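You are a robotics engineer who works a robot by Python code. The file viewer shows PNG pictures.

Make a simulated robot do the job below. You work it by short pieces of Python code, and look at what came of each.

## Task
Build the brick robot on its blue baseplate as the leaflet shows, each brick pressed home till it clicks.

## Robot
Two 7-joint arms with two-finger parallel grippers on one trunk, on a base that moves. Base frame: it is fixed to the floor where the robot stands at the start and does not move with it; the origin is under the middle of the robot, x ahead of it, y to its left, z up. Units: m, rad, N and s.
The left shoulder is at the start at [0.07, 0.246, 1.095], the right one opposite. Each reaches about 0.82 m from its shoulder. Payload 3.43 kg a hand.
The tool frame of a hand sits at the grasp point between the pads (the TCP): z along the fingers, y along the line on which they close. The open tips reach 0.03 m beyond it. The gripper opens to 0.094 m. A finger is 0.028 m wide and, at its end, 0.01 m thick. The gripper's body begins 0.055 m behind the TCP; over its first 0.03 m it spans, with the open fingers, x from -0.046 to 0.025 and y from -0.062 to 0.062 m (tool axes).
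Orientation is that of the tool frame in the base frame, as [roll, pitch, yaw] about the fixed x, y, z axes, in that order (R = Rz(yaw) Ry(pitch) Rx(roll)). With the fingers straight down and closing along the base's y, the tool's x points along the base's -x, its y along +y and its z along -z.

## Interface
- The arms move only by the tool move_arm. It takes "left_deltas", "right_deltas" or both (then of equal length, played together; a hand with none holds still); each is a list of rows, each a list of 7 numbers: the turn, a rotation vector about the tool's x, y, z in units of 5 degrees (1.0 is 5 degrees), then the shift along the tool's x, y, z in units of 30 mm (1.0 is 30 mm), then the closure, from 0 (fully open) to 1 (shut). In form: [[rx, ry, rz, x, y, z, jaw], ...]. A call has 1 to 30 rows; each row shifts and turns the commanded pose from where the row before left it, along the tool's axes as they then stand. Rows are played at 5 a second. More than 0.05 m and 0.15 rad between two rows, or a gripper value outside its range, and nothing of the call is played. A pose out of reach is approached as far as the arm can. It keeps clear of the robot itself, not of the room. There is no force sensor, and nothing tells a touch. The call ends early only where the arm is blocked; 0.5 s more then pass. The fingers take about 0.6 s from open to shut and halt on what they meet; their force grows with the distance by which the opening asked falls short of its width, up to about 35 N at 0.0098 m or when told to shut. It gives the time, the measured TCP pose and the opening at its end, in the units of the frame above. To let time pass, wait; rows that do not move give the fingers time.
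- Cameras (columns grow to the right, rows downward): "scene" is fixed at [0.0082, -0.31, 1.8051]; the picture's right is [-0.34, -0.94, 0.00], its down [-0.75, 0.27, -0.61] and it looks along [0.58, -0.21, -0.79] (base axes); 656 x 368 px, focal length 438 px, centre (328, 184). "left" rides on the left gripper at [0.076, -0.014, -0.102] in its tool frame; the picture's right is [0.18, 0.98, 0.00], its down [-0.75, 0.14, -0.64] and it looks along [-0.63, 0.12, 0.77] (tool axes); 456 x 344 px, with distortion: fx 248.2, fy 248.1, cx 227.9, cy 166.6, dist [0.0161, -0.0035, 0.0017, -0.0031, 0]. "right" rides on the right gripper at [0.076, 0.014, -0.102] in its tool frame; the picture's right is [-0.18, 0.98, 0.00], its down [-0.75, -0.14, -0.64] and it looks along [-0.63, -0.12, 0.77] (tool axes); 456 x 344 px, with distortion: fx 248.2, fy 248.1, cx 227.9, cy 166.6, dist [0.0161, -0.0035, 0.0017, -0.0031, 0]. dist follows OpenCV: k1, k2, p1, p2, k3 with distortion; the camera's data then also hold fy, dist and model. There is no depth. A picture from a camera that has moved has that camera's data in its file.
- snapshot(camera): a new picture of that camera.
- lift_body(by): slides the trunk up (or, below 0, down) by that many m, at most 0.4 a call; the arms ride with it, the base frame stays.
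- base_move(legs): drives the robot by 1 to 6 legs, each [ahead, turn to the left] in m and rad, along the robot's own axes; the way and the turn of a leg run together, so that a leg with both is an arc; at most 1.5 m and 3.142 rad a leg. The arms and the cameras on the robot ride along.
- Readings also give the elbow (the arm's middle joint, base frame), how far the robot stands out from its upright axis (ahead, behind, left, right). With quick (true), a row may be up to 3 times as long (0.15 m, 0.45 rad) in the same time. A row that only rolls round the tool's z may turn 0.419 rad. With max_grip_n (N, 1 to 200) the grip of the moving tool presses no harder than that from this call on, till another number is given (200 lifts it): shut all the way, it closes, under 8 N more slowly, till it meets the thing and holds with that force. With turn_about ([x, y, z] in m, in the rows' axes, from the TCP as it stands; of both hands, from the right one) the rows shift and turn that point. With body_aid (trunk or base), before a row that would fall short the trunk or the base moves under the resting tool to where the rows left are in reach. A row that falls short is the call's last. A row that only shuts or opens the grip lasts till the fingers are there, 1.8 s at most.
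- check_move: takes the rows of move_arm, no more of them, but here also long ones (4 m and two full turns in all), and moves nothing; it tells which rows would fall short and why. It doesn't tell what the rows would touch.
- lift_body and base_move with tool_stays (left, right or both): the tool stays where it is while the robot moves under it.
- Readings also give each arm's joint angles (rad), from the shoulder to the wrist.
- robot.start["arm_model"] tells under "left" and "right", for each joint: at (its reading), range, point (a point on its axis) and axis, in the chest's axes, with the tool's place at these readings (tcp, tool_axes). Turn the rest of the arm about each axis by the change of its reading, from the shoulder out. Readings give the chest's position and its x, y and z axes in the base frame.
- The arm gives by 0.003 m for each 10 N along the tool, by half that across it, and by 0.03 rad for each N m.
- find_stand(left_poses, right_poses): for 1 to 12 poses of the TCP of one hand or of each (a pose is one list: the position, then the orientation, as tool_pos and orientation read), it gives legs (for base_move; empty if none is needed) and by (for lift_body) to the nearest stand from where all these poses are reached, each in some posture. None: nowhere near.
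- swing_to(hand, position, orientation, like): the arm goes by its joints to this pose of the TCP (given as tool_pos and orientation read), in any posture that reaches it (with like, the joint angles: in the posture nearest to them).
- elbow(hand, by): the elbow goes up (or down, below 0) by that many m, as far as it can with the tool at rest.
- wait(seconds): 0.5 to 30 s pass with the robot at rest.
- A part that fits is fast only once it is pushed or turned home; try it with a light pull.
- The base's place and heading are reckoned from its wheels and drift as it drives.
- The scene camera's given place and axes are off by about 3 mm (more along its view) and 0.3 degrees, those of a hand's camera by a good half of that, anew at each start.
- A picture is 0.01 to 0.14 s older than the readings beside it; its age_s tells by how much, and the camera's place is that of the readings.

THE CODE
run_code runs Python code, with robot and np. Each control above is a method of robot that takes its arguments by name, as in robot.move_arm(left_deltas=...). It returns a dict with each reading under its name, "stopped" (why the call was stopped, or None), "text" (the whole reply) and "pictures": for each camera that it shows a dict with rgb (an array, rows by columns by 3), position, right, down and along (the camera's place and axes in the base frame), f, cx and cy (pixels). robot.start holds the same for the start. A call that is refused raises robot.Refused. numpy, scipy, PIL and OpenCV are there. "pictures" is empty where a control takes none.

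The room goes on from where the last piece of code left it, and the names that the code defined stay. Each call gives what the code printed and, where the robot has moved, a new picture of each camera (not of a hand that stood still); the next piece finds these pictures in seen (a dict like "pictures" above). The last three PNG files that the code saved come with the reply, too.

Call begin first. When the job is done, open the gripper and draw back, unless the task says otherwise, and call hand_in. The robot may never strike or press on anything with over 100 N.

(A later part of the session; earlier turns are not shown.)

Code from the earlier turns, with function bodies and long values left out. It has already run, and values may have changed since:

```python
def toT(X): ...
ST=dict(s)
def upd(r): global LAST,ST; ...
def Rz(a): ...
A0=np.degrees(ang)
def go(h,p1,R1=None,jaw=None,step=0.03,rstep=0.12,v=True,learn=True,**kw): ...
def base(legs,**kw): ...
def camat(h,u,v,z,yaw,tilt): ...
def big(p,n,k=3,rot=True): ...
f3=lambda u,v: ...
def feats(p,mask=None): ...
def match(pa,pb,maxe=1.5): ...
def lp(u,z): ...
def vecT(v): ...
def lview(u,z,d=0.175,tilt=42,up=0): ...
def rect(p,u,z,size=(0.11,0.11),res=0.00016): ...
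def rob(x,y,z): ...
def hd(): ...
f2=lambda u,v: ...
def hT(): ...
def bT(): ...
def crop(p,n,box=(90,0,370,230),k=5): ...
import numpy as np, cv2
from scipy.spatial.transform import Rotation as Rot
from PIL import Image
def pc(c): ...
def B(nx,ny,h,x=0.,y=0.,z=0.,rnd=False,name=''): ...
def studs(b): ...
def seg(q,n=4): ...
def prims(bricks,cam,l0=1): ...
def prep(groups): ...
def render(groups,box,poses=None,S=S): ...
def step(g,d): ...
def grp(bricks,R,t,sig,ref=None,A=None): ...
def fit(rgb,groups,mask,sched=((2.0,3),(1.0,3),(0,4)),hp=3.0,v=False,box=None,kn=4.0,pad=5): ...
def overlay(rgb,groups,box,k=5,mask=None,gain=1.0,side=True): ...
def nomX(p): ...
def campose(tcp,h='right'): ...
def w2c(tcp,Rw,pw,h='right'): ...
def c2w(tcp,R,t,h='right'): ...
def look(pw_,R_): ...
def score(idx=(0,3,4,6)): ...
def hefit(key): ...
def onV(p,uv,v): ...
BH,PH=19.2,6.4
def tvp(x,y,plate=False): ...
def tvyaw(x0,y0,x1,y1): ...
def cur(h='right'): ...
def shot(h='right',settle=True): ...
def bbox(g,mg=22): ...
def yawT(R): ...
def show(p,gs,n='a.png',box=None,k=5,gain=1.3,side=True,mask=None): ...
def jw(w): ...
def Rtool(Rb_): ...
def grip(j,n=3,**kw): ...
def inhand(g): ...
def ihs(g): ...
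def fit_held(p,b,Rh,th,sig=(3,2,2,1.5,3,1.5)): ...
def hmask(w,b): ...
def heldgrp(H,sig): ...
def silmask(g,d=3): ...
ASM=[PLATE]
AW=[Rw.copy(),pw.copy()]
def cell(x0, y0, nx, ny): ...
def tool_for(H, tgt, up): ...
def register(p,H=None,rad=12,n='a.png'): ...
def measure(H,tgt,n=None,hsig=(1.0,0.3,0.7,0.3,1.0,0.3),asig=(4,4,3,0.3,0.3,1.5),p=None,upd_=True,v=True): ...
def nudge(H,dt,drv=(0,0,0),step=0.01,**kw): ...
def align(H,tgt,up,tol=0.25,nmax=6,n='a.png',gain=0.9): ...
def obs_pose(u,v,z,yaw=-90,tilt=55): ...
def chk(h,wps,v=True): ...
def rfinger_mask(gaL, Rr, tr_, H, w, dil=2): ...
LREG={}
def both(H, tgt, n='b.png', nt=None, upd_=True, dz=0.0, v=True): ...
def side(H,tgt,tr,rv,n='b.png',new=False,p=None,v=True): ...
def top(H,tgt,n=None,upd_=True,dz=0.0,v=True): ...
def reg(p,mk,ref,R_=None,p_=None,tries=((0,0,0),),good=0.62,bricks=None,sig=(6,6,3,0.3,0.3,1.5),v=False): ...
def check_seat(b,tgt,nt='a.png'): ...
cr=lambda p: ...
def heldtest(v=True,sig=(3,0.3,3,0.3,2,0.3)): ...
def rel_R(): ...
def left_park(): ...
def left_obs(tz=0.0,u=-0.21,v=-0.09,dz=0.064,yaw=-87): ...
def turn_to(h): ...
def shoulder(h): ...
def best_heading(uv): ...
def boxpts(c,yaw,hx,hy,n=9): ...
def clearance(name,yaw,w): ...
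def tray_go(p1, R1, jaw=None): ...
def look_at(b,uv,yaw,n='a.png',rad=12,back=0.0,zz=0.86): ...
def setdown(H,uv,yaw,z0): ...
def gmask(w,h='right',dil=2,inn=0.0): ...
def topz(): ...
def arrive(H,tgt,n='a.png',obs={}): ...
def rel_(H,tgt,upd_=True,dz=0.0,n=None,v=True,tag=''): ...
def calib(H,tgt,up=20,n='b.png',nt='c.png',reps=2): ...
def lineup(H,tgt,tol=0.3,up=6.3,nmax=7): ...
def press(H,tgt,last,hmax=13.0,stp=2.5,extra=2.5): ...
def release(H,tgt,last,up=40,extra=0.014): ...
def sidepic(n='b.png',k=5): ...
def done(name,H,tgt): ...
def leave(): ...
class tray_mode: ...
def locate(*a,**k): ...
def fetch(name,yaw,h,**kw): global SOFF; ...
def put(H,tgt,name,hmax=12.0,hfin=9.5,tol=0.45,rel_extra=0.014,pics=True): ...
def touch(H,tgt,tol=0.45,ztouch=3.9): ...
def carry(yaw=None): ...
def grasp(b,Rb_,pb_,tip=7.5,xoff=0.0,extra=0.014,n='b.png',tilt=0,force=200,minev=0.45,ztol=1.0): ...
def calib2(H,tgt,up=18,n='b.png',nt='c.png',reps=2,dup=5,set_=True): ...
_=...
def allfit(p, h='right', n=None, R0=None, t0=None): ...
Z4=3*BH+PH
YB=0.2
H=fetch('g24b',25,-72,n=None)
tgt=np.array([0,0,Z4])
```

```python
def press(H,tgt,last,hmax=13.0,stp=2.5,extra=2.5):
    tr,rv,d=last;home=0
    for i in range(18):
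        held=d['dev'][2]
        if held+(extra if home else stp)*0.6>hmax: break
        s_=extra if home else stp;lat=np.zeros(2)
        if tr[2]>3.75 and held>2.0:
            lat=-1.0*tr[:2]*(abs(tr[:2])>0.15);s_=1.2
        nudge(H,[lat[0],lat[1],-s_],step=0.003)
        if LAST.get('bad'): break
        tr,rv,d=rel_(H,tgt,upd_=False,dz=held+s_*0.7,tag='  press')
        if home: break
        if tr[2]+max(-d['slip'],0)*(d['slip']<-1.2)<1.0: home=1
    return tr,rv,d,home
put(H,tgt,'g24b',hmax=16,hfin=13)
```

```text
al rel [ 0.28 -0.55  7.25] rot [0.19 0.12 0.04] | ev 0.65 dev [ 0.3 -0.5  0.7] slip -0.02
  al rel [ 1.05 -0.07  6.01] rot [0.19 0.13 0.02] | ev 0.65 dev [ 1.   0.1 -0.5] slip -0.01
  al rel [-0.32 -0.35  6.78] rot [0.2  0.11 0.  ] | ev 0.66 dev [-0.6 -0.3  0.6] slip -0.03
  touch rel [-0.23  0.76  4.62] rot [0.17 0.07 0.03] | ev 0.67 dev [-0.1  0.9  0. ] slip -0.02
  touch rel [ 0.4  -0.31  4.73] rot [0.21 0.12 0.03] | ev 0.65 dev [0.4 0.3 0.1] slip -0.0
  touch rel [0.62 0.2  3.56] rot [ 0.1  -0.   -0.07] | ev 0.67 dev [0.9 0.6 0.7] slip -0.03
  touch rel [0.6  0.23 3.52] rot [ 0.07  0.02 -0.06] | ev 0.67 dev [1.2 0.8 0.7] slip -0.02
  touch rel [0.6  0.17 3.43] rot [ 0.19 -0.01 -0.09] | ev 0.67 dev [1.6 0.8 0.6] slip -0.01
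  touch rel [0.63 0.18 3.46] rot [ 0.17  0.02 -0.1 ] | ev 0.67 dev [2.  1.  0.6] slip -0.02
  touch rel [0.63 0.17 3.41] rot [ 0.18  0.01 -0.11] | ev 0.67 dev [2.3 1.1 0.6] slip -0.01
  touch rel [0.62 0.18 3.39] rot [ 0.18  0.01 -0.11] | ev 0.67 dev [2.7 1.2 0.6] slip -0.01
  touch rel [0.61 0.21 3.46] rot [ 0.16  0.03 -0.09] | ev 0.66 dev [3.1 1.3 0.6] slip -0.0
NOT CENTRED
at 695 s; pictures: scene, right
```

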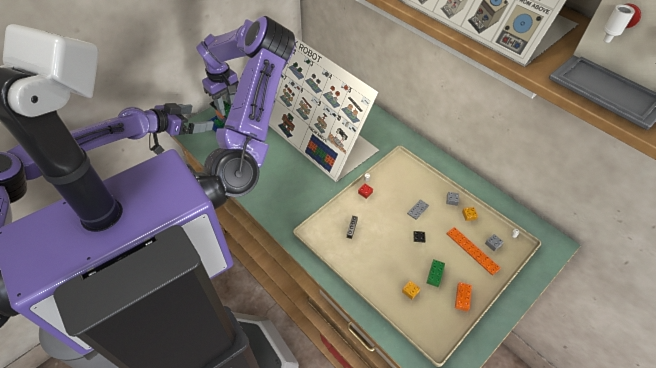

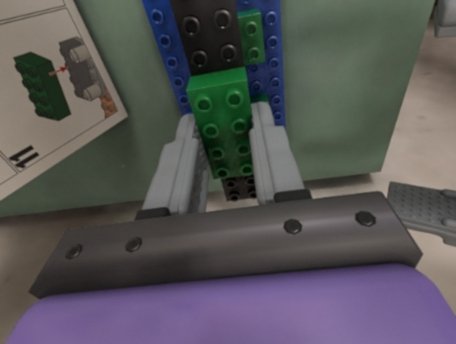

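```python
tprev=LREG['t'].copy();Rprev=LREG['R'].copy()
_=rel_(H,tgt,upd_=False);side(H,tgt,_[0],_[1],'b.png');print('build moved by',(Rprev.T@(LREG['t']-tprev)).round(2),Rot.from_matrix(Rprev.T@LREG['R']).as_rotvec(degrees=True).round(2))
```

```text
rel [-0.05  0.27  3.46] rot [ 0.08 -0.52 -0.05] | ev 0.65 dev [2.4 1.4 0.6] slip -0.02
   side [0.28 0.35 3.16] [ 0.11 -0.26 -0.05] ev 0.75 sd [0.08 0.07]
build moved by [-1.8  -0.84 -0.07] [0.03 0.05 0.03]
at 696 s; pictures: scene, b.png
```

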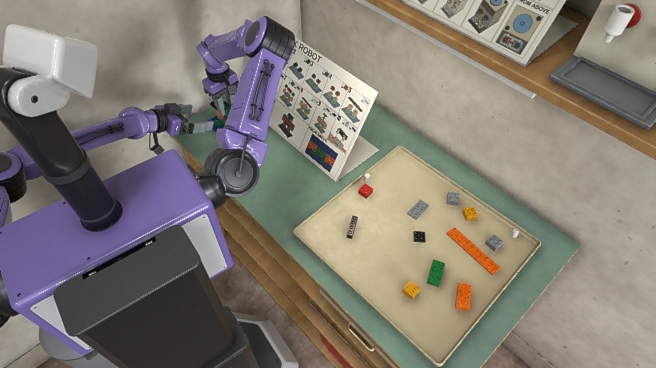

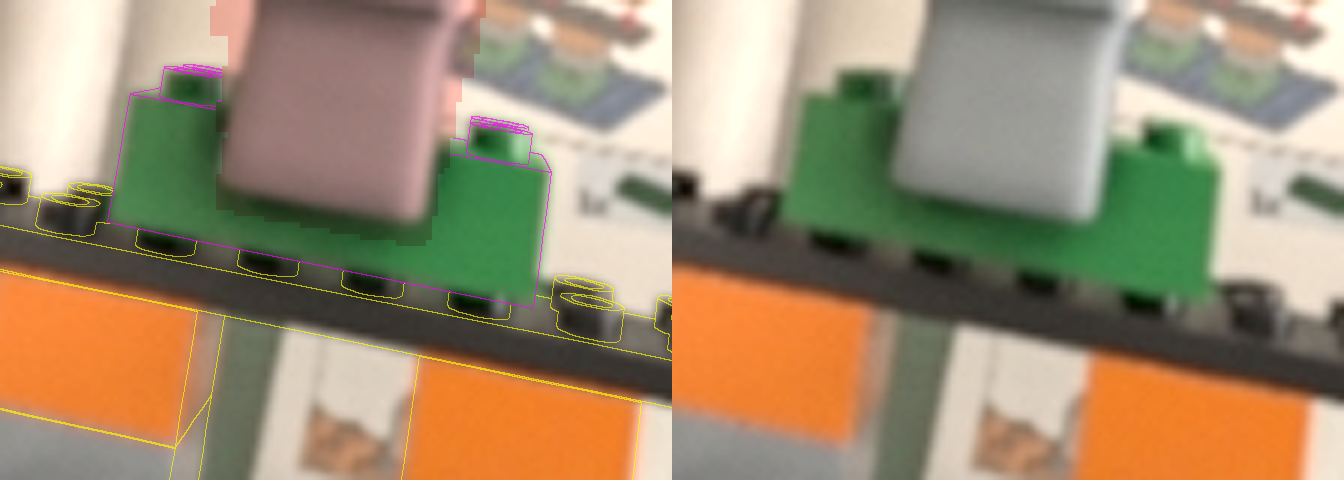

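```python
def level():
    AW[0]=Rz(A0+yawT(AW[0]))
def rel_(H,tgt,upd_=True,dz=0.0,n=None,v=True,tag=''):
    p=shot();gh=heldgrp(H,[0]*6);mk=hmask(0,H['b'])
    c=AW[1]+AW[0]@tgt/1000;level();AW[1]=c-AW[0]@tgt/1000
    p['cmd']=(p['cmd'][0],p['est'][1])
    ga,o=reg(p,mk&silmask(gh,4),tgt,p_=AW[1]-[0,0,dz/1000],tries=((0,0,0),(0,0,2.5),(0,0,-2.5)),good=H.get('good',0.55),sig=(4,4,3,0.03,0.03,1.5))
    o=fit(p['rgb'],[ga],mk&silmask(gh,4),sched=((0,6),));H['good']=max(0.4,o['ev']-0.1) if 'good' not in H else H['good']
    rv=Rot.from_matrix(ga['R'].T@gh['R']@Rz(-H.get('rot',0))).as_rotvec(degrees=True);tr=ga['R'].T@(gh['t']-ga['t'])-tgt
    aw=c2w(p['cmd'],ga['R'],ga['t']);dev=AW[0].T@((AW[1]+AW[0]@tgt/1000)-(aw[1]+aw[0]@tgt/1000))*1000
    if upd_ and o['ev']>0.4: AW[0],AW[1]=aw
    slip=0
    if 'top' in H:
        g2=heldgrp(dict(H,**H['top']),(0,0,3,0,0,0));g0=grp(ASM,ga['R'],ga['t'],[0]*6);fit(p['rgb'],[g0,g2],mk,sched=((1.0,3),(0,3)),box=bbox(g2,8));slip=g2['d'][2]
    if n: show(p,[ga,gh],n,box=(140,30,320,210),mask=mk)
    if v: print(tag,'rel',tr.round(2),'rot',rv.round(2),'| ev',round(o['ev'],2),'dev',dev.round(1),'slip',round(slip,2))
    return tr,rv,dict(ga=ga,gh=gh,p=p,dev=dev,ev=o['ev'],slip=slip)
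def touch(H,tgt,tol=0.45,ztouch=3.9):
    tr,rv,d=rel_(H,tgt,v=False)
    for i in range(8):
        held=d['dev'][2] if (i and tr[2]<4.9) else 0
        off=max(abs(tr[:2]))
        if i and ((held>0.7 and off<tol) or (tr[2]<3.7 and off<0.8)): break
        if off>=tol and i and tr[2]<4.9: dz=0.6*(held>0.9)*held-0.4*(held<0.3)
        else: dz=-(max(tr[2]-ztouch,0)+1.0-max(held,0)*0.5) if tr[2]<5.6 else -(tr[2]-4.6)
        k=0.6 if off>0.3 else 0.3
        nudge(H,[-k*tr[0],-k*tr[1],dz],step=0.004);tr,rv,d=rel_(H,tgt,upd_=False,dz=max(held-dz-max(tr[2]-ztouch,0),0),tag='  touch')
    return tr,rv,d
def finish(H,tgt,name,_,hmax=12.0,hfin=9.5,rel_extra=0.014,pics=True,rel_up=40):
    _=press(H,tgt,_,hmax=hmax)
    if not _[3]: print('NOT HOME');return _
    held=_[2]['dev'][2]
    if held<hfin-0.8: nudge(H,[0,0,-(hfin-held)],step=0.003);_=rel_(H,tgt,upd_=False,dz=hfin,tag='  final')
    side(H,tgt,_[0],_[1],None)
    release(H,tgt,_,extra=rel_extra,up=rel_up);check_seat(H['b'],tgt,'a.png' if pics else None)
    if pics: sidepic(k=4)
    done(name,H,tgt);return True
def put(H,tgt,name,tol=0.45,**kw):
    _=lineup(H,tgt,tol=0.5,nmax=4);_=touch(H,tgt,tol=tol)
    if max(abs(_[0][:2]))>tol+0.15 and not (_[0][2]<3.7 and max(abs(_[0][:2]))<0.8): print('NOT CENTRED');return _
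    return finish(H,tgt,name,_,**kw)
AW[1]=AW[1]+AW[0]@np.array([-1.8,-0.84,0])/1000
nudge(H,[0.6,0.3,-0.5]);_=rel_(H,tgt,upd_=False,dz=1)
_=finish(H,tgt,'g24b',_,hmax=16,hfin=13)
```

```text
rel [0.62 0.2  3.42] rot [ 0.15  0.03 -0.09] | ev 0.67 dev [0.8 0.1 1.1] slip -0.01
  press rel [0.62 0.19 3.42] rot [ 0.06  0.02 -0.08] | ev 0.68 dev [0.8 0.2 3.6] slip -0.01
  press rel [0.62 0.2  3.32] rot [ 0.04 -0.05 -0.08] | ev 0.67 dev [0.7 0.2 6. ] slip -0.0
  press rel [0.62 0.21 3.13] rot [ 0.05 -0.01 -0.08] | ev 0.68 dev [0.7 0.2 8.3] slip -0.02
  press rel [0.58 0.2  0.57] rot [ 0.01  0.05 -0.07] | ev 0.69 dev [0.7 0.2 8.2] slip -0.01
  press rel [0.64 0.13 0.32] rot [-0.09  0.02 -0.06] | ev 0.68 dev [ 0.8  0.2 10.5] slip -0.03
  final rel [0.59 0.11 0.34] rot [-0.21 -0.04 -0.05] | ev 0.68 dev [ 0.7  0.2 13. ] slip -0.02
   side [ 0.11  0.31 -0.09] [-0.08 -0.1   0.08] ev 0.76 sd [0.09 0.08]
seat: rel [ 0.09  0.01 -0.3 ] -> z if x=0: -0.11 rot [-0.02  0.    0.01] ev 0.71
at 707 s; pictures: scene, right, a.png, b.png
```

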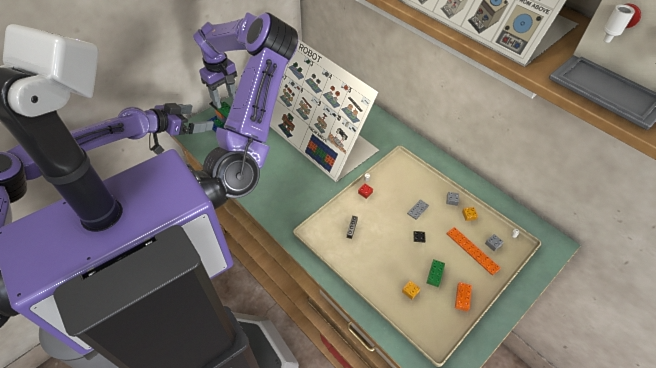

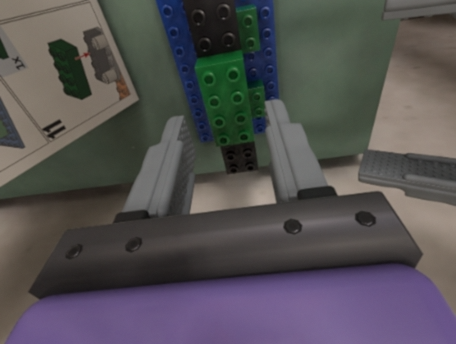

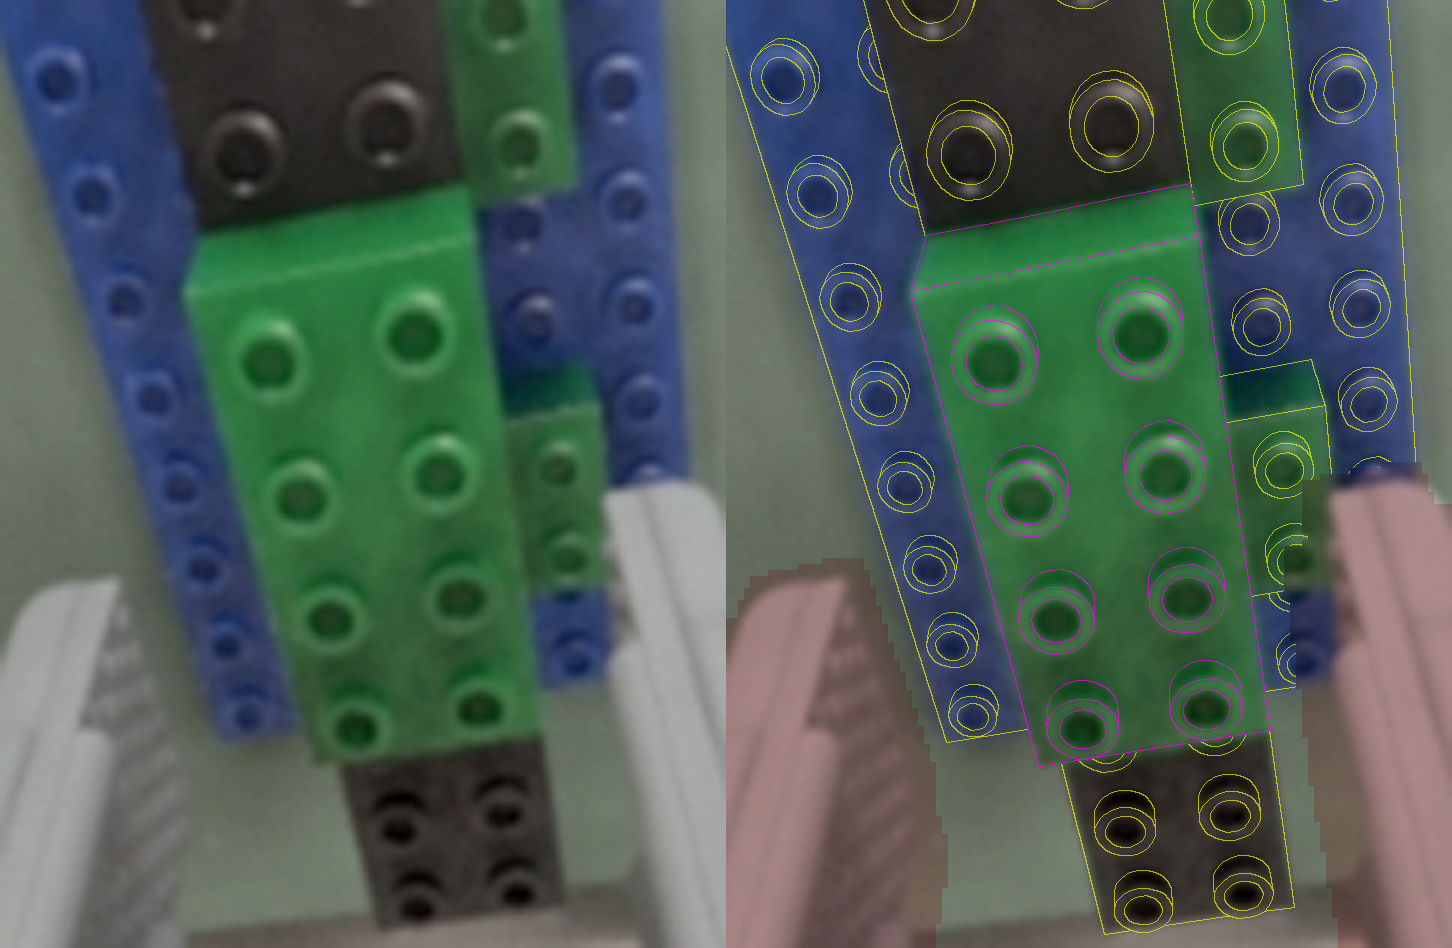

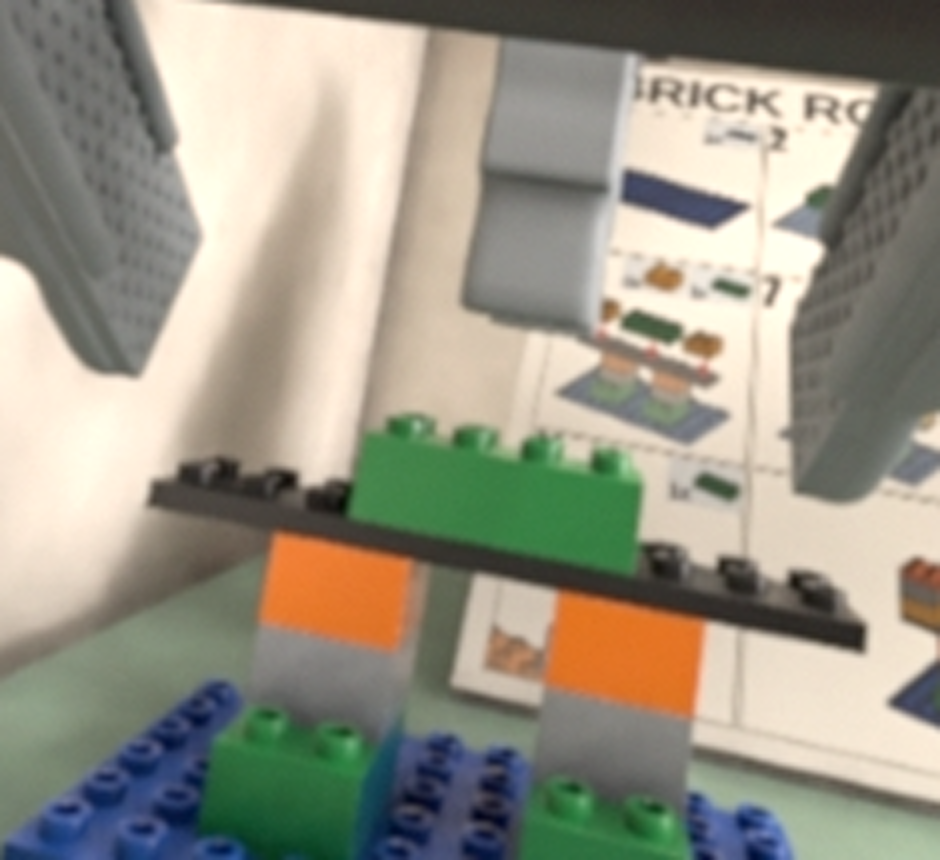

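```python
YB=0.08
leave();H=fetch('yB',4,-75,n=None)
tgt=np.array([*cell(0,2,2,2),Z4]);print(tgt);arrive(H,tgt,n=None,obs=dict(dz=0.045,u=-0.175))
go('right',*tool_for(H,tgt,45),learn=False);calib(H,tgt);H['t'][1]+=YB;print(ST['stands out'])
```

```text
left T [-0.199 -0.254  1.   ] err [ 0.9  3.2 -2. ] [-0.02 -0.06  0.09] elbow [-0.29 -0.73  1.18] q [ 2.02  0.8   1.1   2.17 -0.95 -0.3  -0.33]
base [-0.618 -0.342] hd -75.7
right T [-0.958  0.124  0.86 ] err [0.3 1.6 0.6] [ 0.06 -0.03 -0.16] elbow [-1.12 -0.17  1.04] q [2.35 1.86 0.76 2.13 0.71 1.99 1.45]
seen [-0.9605  0.1219  0.766 ] yaw 3.2 ev 0.88 shift [-0.0028 -0.0017]
before grip [-0.11 -0.27 37.54] [ 0.21 -0.65  0.41] ev 0.73 T [-0.9592  0.1207  0.7655]
held [ 0.35  0.44 36.92] [ 0.25  0.23 -0.18] ev 0.87 w 0.0307
[64. -0. 64.]
right T [-0.897  0.101  1.   ] err [ 0.7 -0.5  0. ] [-0.07  0.14 -0.04] elbow [-1.12 -0.13  1.08] q [2.61 1.66 0.87 2.22 0.79 2.42 2.67]
base [-0.62  -0.343] hd -10.0
right T [-0.188  0.144  0.948] err [0.2 2.1 0.5] [ 0.09 -0.08 -0.07] elbow [-0.5   0.13  1.27] q [2.62 0.78 0.19 1.65 1.91 1.33 2.79]
reg shift [-5.8 -6.7  0. ] yaw 0.17 tilt [ 0.23  0.46 -0.  ] ev 0.65
left T [-0.154  0.031  0.892] err [ 0.1 -0.2  0.5] [-0.04 -0.14 -0.03] elbow [-0.25 -0.45  1.08] q [ 1.55 -0.18  1.24  1.07 -0.96 -0.29 -0.37]
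right T [-0.111  0.147  0.913] err [0.8 0.6 1.8] [ 0.02  0.01 -0.22] elbow [-0.42  0.11  1.22] q [2.24 0.63 0.37 1.26 2.   1.36 2.69]
 rel [ 1.78 -2.1  18.55] rot [ 0.21  0.41 -0.2 ] | ev 0.76 dev [ 1.6 -2.  -1.5] slip 0
calib: inhand [-0.06  0.37 37.62] [ 0.26  0.42 -0.06] ev 0.85 | top [ 2.19 -2.16 17.85] [ 0.2   0.6  -0.32] side [ 1.79 -2.24 19.47] 0.51 ev 0.79 lam -1.36 res [0.43 0.26]
 rel [-1.1  -0.98 15.21] rot [0.23 0.43 0.31] | ev 0.78 dev [-1.5 -0.9  0.9] slip 0
calib: inhand [-0.44  0.28 38.16] [ 0.29  0.26 -0.19] ev 0.84 | top [-0.31 -1.12 13.98] [0.19 0.45 0.32] side [-0.98 -1.17 16.04] 0.25 ev 0.78 lam -1.81 res [0.42 0.26]
in-hand [ 0.52  0.48 36.62]
[0.635, 0.272, 0.309, 0.487]
at 749 s; pictures: scene, right, left, a.png, b.png, c.png
```

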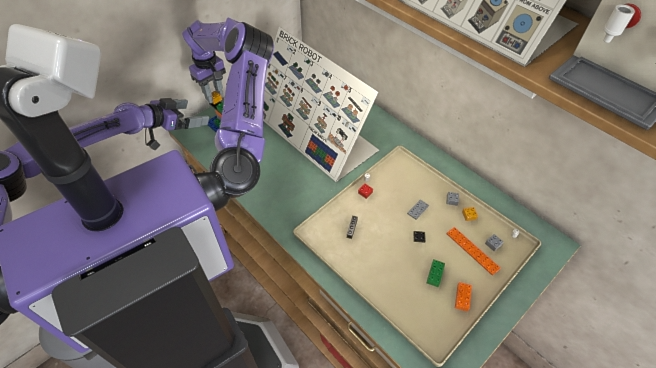

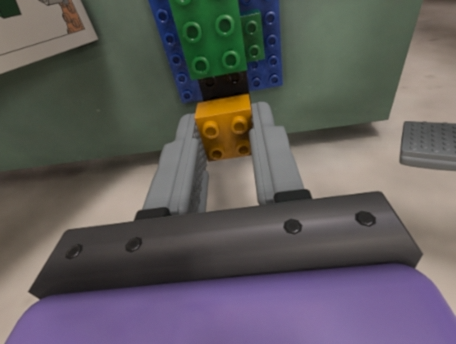

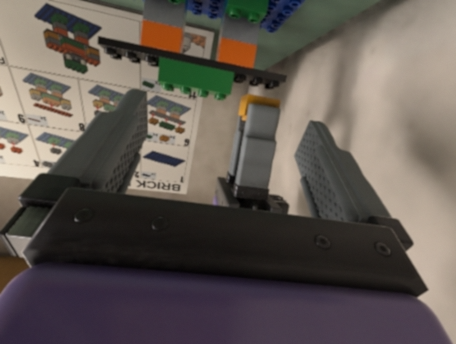

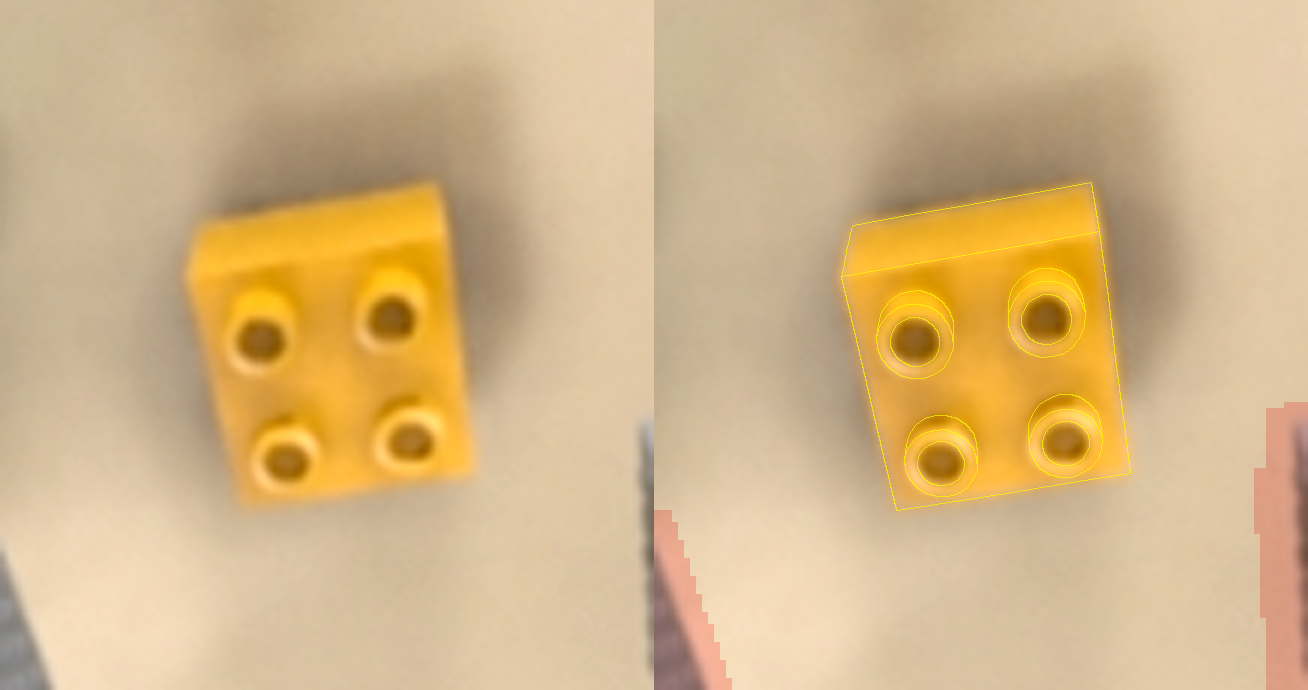

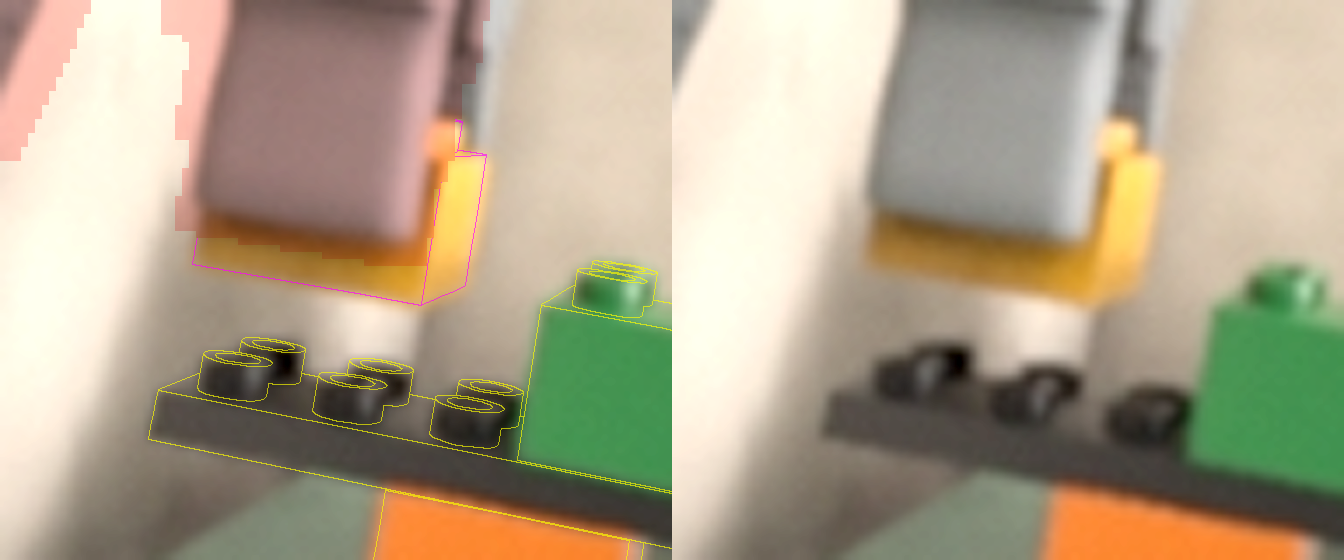

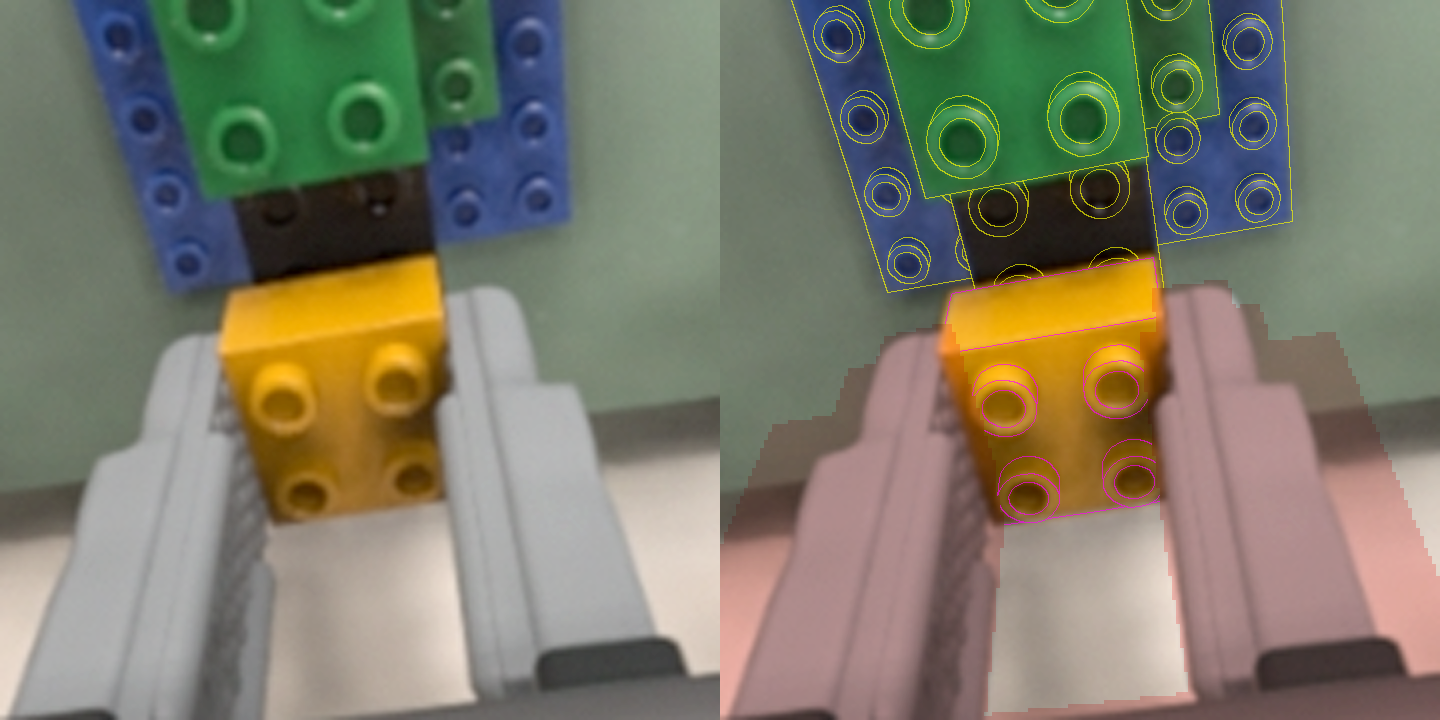

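```python
_=put(H,tgt,'yB',hmax=10.5,hfin=8.0)
```

```text
al rel [-0.29 -0.35  6.51] rot [0.21 0.45 0.22] | ev 0.79 dev [-0.1 -0.3 -0.2] slip -0.08
  touch rel [-0.1   0.16  4.72] rot [0.2  0.45 0.26] | ev 0.78 dev [0.  0.3 0.1] slip -0.17
  touch rel [-0.18 -0.1   3.72] rot [ 0.2   0.46 -0.16] | ev 0.78 dev [-0.1  0.1  0.9] slip -0.36
  press rel [-0.19 -0.08  3.12] rot [-0.17  0.01 -0.15] | ev 0.79 dev [-0.3  0.3  2.8] slip -0.37
  press rel [-0.18 -0.08  2.69] rot [-0.22 -0.06 -0.17] | ev 0.78 dev [-0.3  0.3  4.9] slip -0.46
  press rel [-0.16 -0.13  0.24] rot [-0.19  0.04 -0.21] | ev 0.79 dev [-0.2  0.3  4.9] slip -0.8
  press rel [-0.17 -0.12  0.23] rot [-0.27  0.03 -0.2 ] | ev 0.78 dev [-0.2  0.3  7.4] slip -0.78
   side [-0.45 -0.77 -0.08] [-0.07 -0.17 -0.3 ] ev 0.81 sd [0.13 0.08]
seat: rel [ 0.1  -0.16 -1.06] -> z if x=0: -0.87 rot [ 0.01 -0.13 -0.08] ev 0.82
at 762 s; pictures: scene, right, a.png, b.png
```

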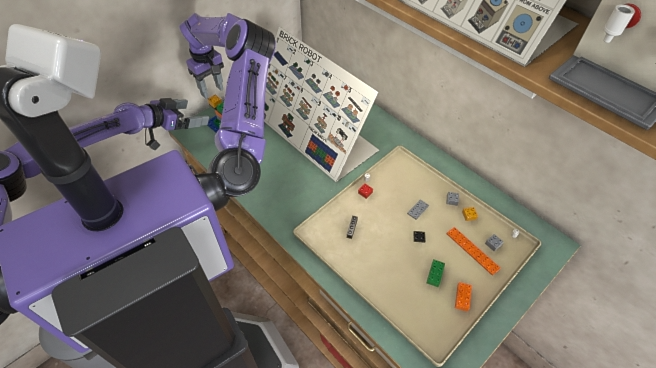

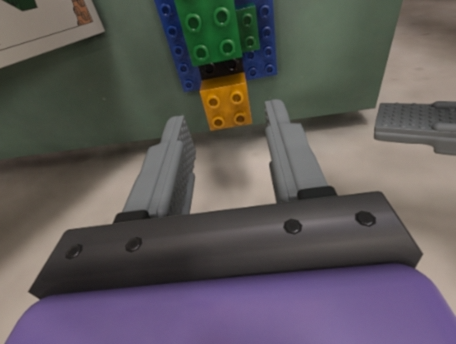

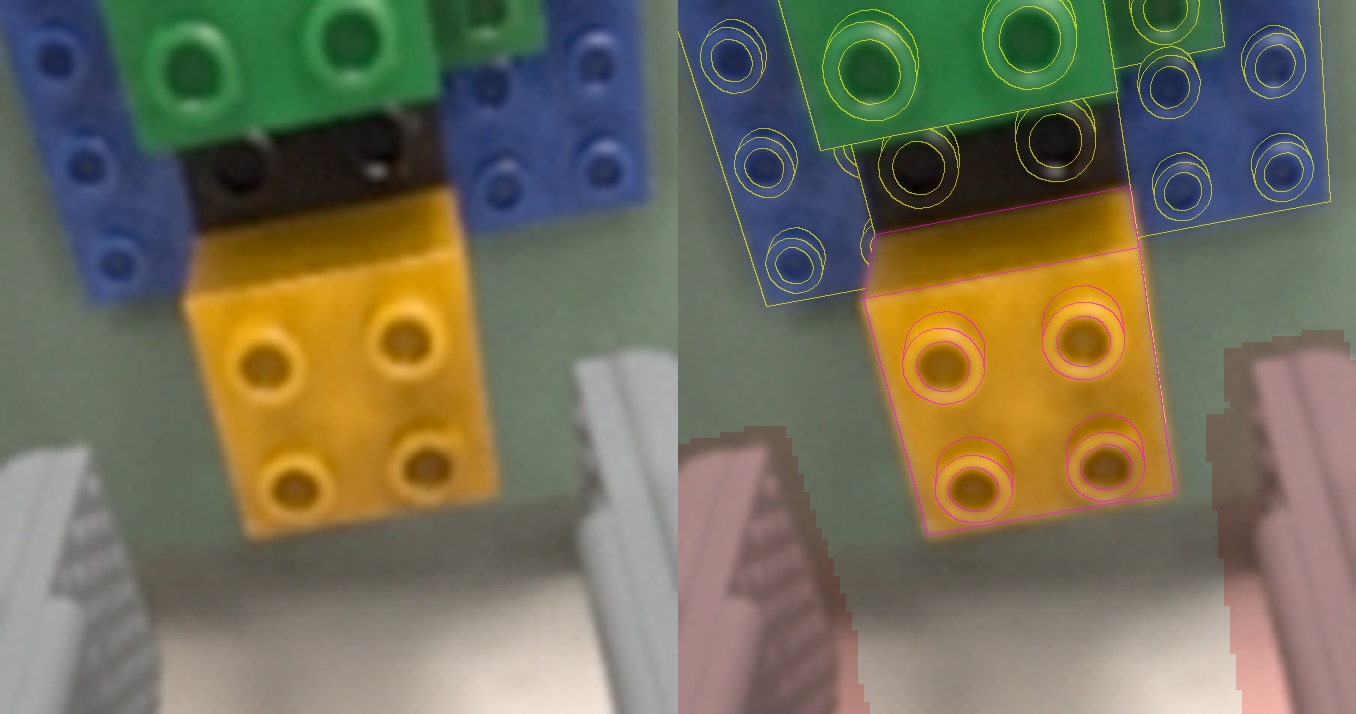

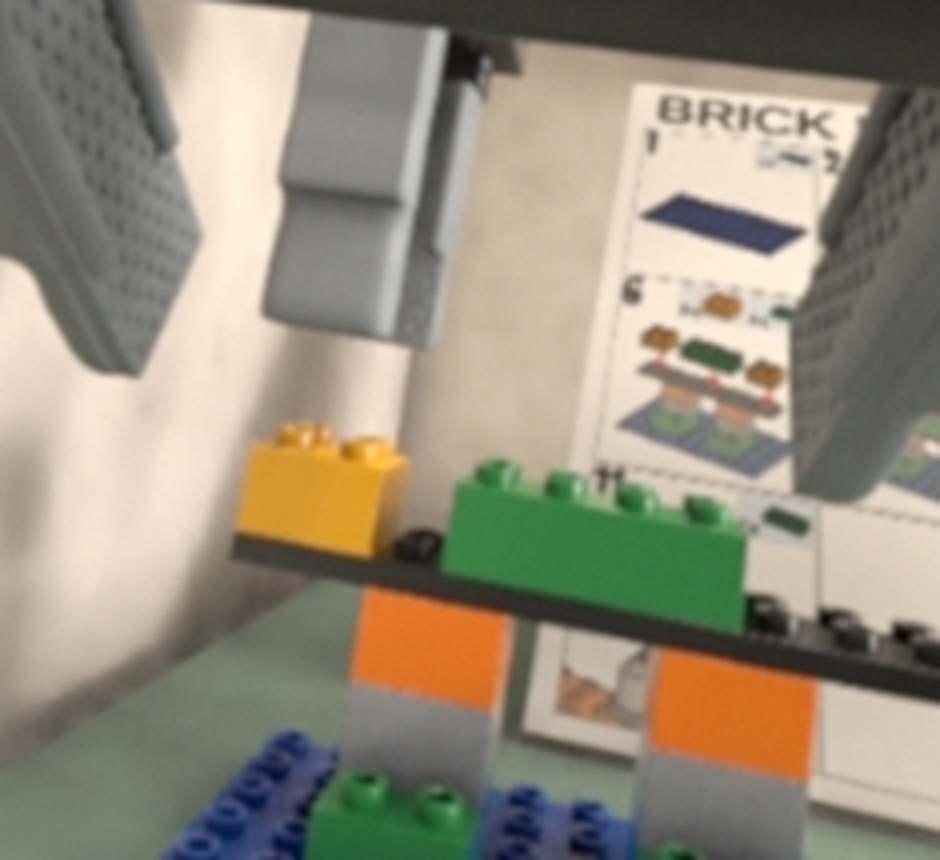

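```python
def arrive(H,tgt,n='a.png',obs={},elb=1.28):
    carry();turn_to(-9)
    up=max(topz()-tgt[2],0)
    p1,R1=tool_for(H,tgt*[0,1,1]+[max(min(tgt[0],10)-30,-64),0,0],up+55)
    go('right',np.r_[p1[:2],max(p1[2]+0.02,0.93)],R1,v=False)
    if ST['right_elbow'][2]<elb-0.03: upd(robot.elbow(hand='right',by=float(elb-ST['right_elbow'][2])))
    go('right',p1,R1)
    p=shot();mk=hmask(0,H['b'])&silmask(heldgrp(H,[0]*6));level();g,o=reg(p,mk,[0,0,topz()/2],good=0.6,sig=(6,6,3,0.1,0.1,1.5))
    R_,p_=c2w(p['cmd'],g['R'],g['t']);print('reg shift',((p_-AW[1])*1000).round(1),'T',toT(p_).round(3),'yaw',round(yawT(R_),2),'ev',round(o['ev'],2))
    if n: show(p,[g],n,mask=mk,side=False)
    if o['ev']<0.5: show(p,[g],'a.png',mask=mk,side=False);raise RuntimeError('poor registration')
    AW[0],AW[1]=R_,p_
    left_obs(tgt[2],**obs)
leave();H=fetch('yA',52,-50,n=None,extra=0.012)
tgt=np.array([*cell(8,2,2,2),Z4]);print(tgt);arrive(H,tgt,n=None,obs=dict(dz=0.045,u=-0.245),elb=1.33)
calib(H,tgt);H['t'][1]+=YB
```

```text
left T [-0.206 -0.24   1.   ] err [ 1.6 -1.8  1.5] [-0.13  0.02 -0.06] elbow [-0.27 -0.72  1.18] q [ 2.02  0.79  1.12  2.18 -0.99 -0.3  -0.27]
base [-0.621 -0.345] hd -50.4
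right T [-0.93  0.42  0.86] err [ 0.4 -1.  -1.5] [0.06 0.26 0.14] elbow [-0.95  0.09  1.1 ] q [2.13 1.48 0.77 0.98 1.23 1.68 0.3 ]
seen [-0.9303  0.4184  0.7678] yaw 54.8 ev 0.83 shift [ 0.0001 -0.0017]
before grip [-0.6  -0.12 37.4 ] [ 0.28 -0.66  0.06] ev 0.51 T [-0.9298  0.4192  0.767 ]
held [-0.75  0.49 37.  ] [0.15 0.41 0.39] ev 0.8 w 0.0304
[-64.  -0.  64.]
right T [-0.685  0.175  1.   ] err [-3.6  2.3 -0.7] [ 0.11 -0.15 -0.1 ] elbow [-0.98  0.06  1.07] q [2.64 1.7  0.87 2.24 0.73 2.49 2.62]
base [-0.619 -0.341] hd -10.2
right T [-0.239  0.145  0.945] err [0.4 0.4 1.5] [-0.   -0.1  -0.01] elbow [-0.51  0.07  1.32] q [ 2.81  0.52 -0.18  1.84  2.32  1.07  2.64]
reg shift [ 0.9 -1.1 -3.3] T [-0.175  0.145  0.767] yaw 0.67 ev 0.71
left T [-0.224  0.03   0.89 ] err [0.6 1.7 3. ] [ 0.08 -0.01 -0.13] elbow [-0.27 -0.42  1.17] q [ 1.9  -0.31  0.91  1.34 -0.94  0.09 -0.08]
 rel [ 0.24 -0.33 19.66] rot [ 0.09  0.18 -0.13] | ev 0.72 dev [ 0.3 -0.4 -0.3] slip 0
calib: inhand [-1.31  0.32 37.89] [0.1  0.64 0.3 ] ev 0.91 | top [ 0.8  -0.48 18.77] [ 0.14  0.41 -0.03] side [ 0.54 -0.55 19.29] 0.06 ev 0.81 lam -0.5 res [0.04 0.03]
 rel [-0.39  0.15 14.21] rot [ 0.09  0.16 -0.14] | ev 0.74 dev [-0.1  0.  -1.2] slip 0
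calib: inhand [-1.2   0.33 37.68] [0.11 0.66 0.26] ev 0.91 | top [ 0.06 -0.   13.53] [ 0.13  0.41 -0.01] side [-0.03 -0.02 13.99] -0.2 ev 0.81 lam -0.37 res [0.14 0.09]
in-hand [-1.04  0.37 37.44]
at 802 s; pictures: scene, right, left, a.png, b.png, c.png
```

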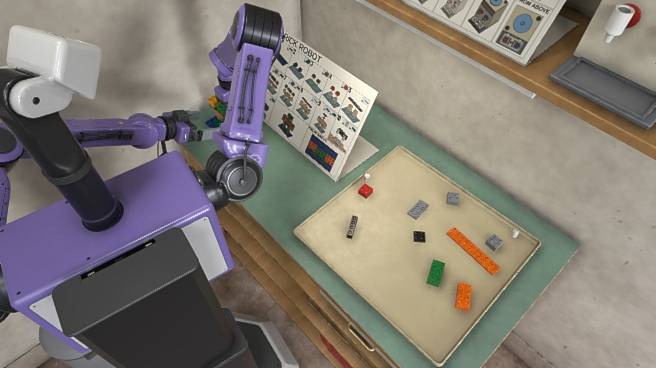

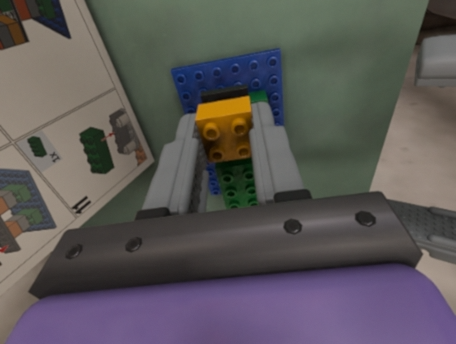

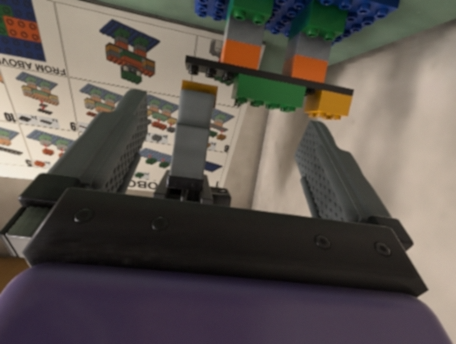

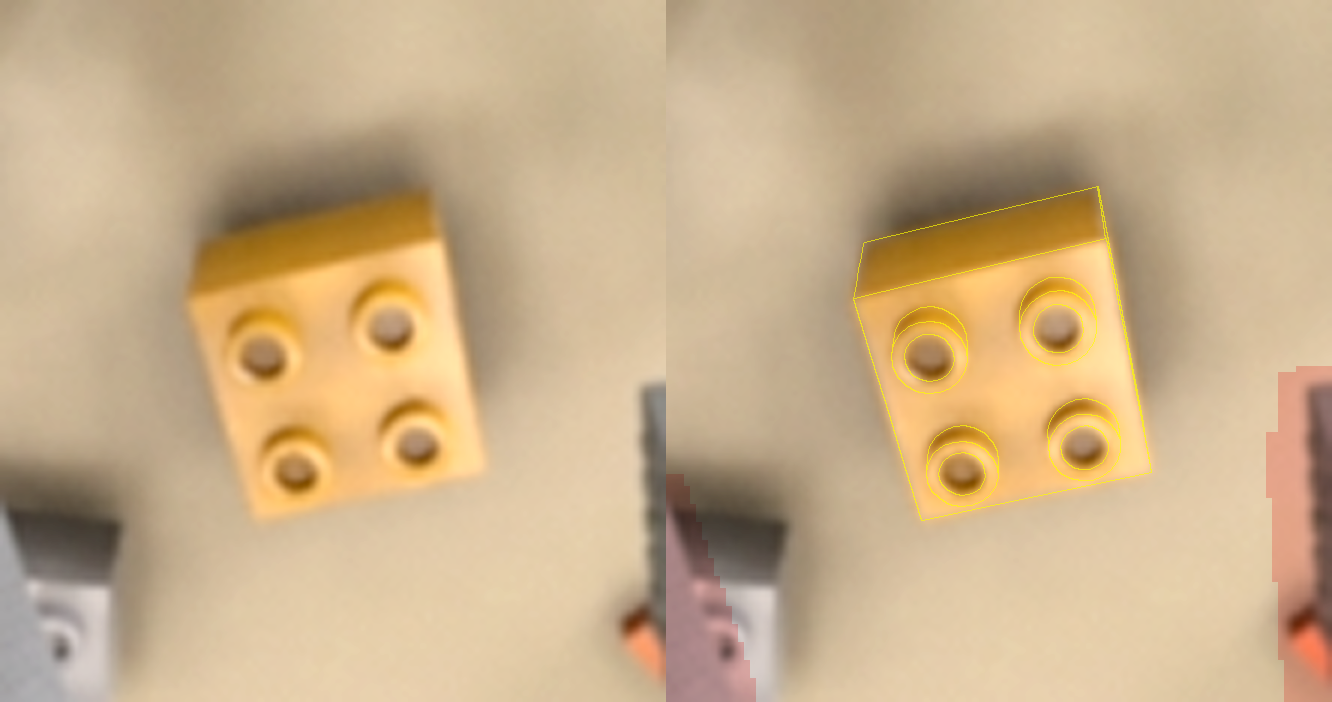

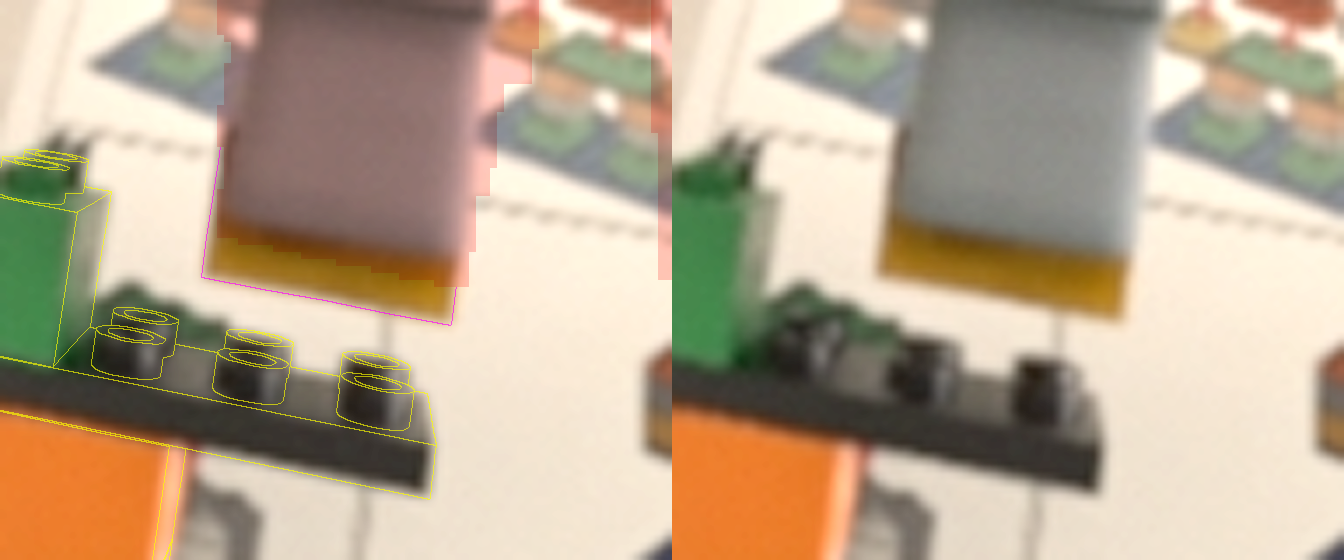

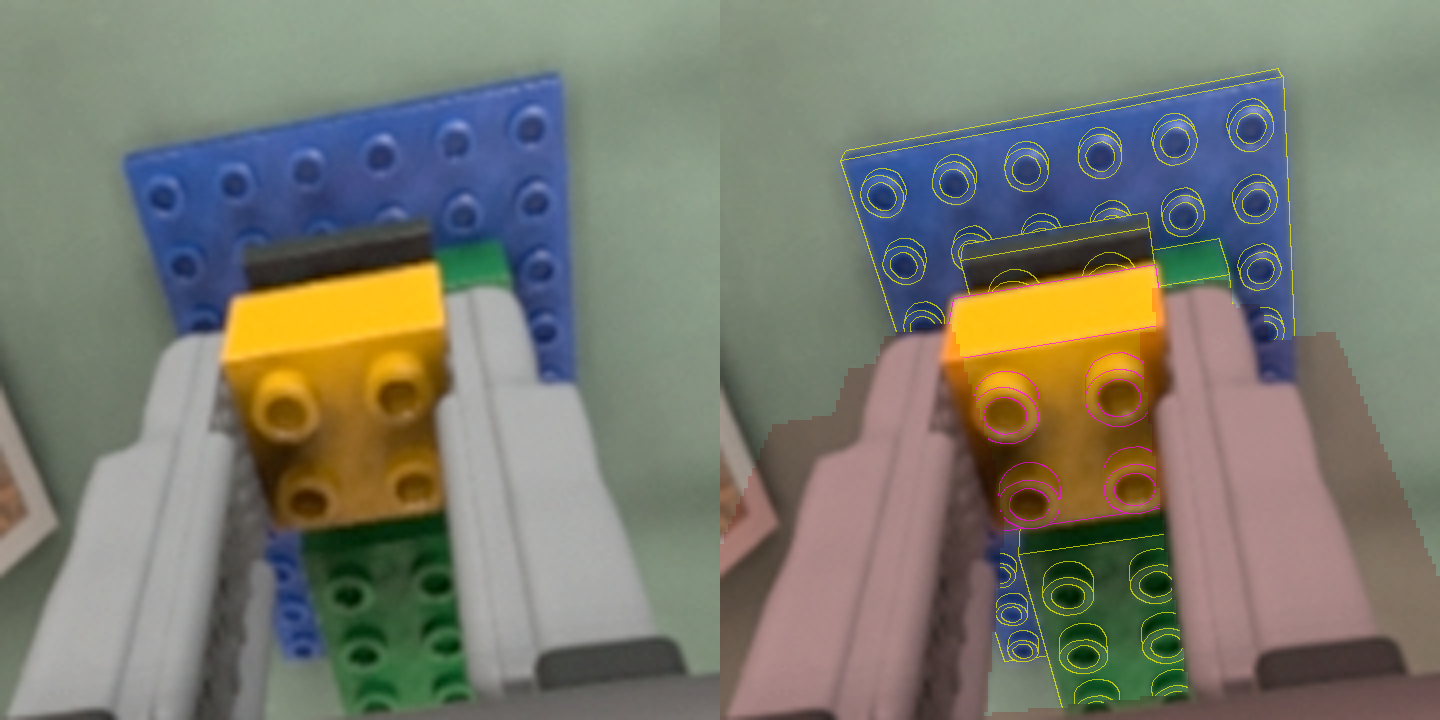

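```python
_=put(H,tgt,'yA',hmax=10.5,hfin=8.0)
```

```text
al rel [ 0.28 -0.34  6.75] rot [ 0.08 -0.07  0.41] | ev 0.78 dev [ 0.2 -0.3  0.1] slip -0.02
  touch rel [-0.28 -1.25  4.45] rot [ 0.07 -0.05  0.42] | ev 0.78 dev [-0.5 -1.1 -0.1] slip -0.01
  touch rel [-0.28 -0.01  4.25] rot [ 0.07 -0.07  0.39] | ev 0.79 dev [-0.7 -0.6  0. ] slip -0.04
  touch rel [-0.2  -0.11  3.95] rot [ 0.07 -0.08  0.38] | ev 0.79 dev [-0.7 -0.7  1.1] slip -0.03
  press rel [ 0.52 -0.04  2.83] rot [ 0.08 -0.03  0.12] | ev 0.79 dev [ 0.1 -0.7  2.4] slip -0.01
  press rel [ 0.49 -0.06  2.61] rot [-0.04 -0.01  0.14] | ev 0.78 dev [ 0.1 -0.6  4.7] slip -0.02
  press rel [ 0.53 -0.1   0.03] rot [-0.08 -0.01  0.22] | ev 0.76 dev [ 0.1 -0.6  4.7] slip -0.06
  press rel [ 0.46 -0.16 -0.03] rot [-0.1   0.07  0.26] | ev 0.76 dev [ 0.1 -0.7  7.1] slip -0.06
  final rel [ 0.46 -0.16 -0.03] rot [-0.1   0.08  0.27] | ev 0.76 dev [ 0.1 -0.7  8. ] slip -0.06
   side [ 0.81 -0.23 -0.19] [ 0.   -0.16  0.28] ev 0.81 sd [0.15 0.07]
seat: rel [ 0.42  0.04 -0.09] -> z if x=0: 0.73 rot [0.02 0.22 0.21] ev 0.85
at 816 s; pictures: scene, right, a.png, b.png
```

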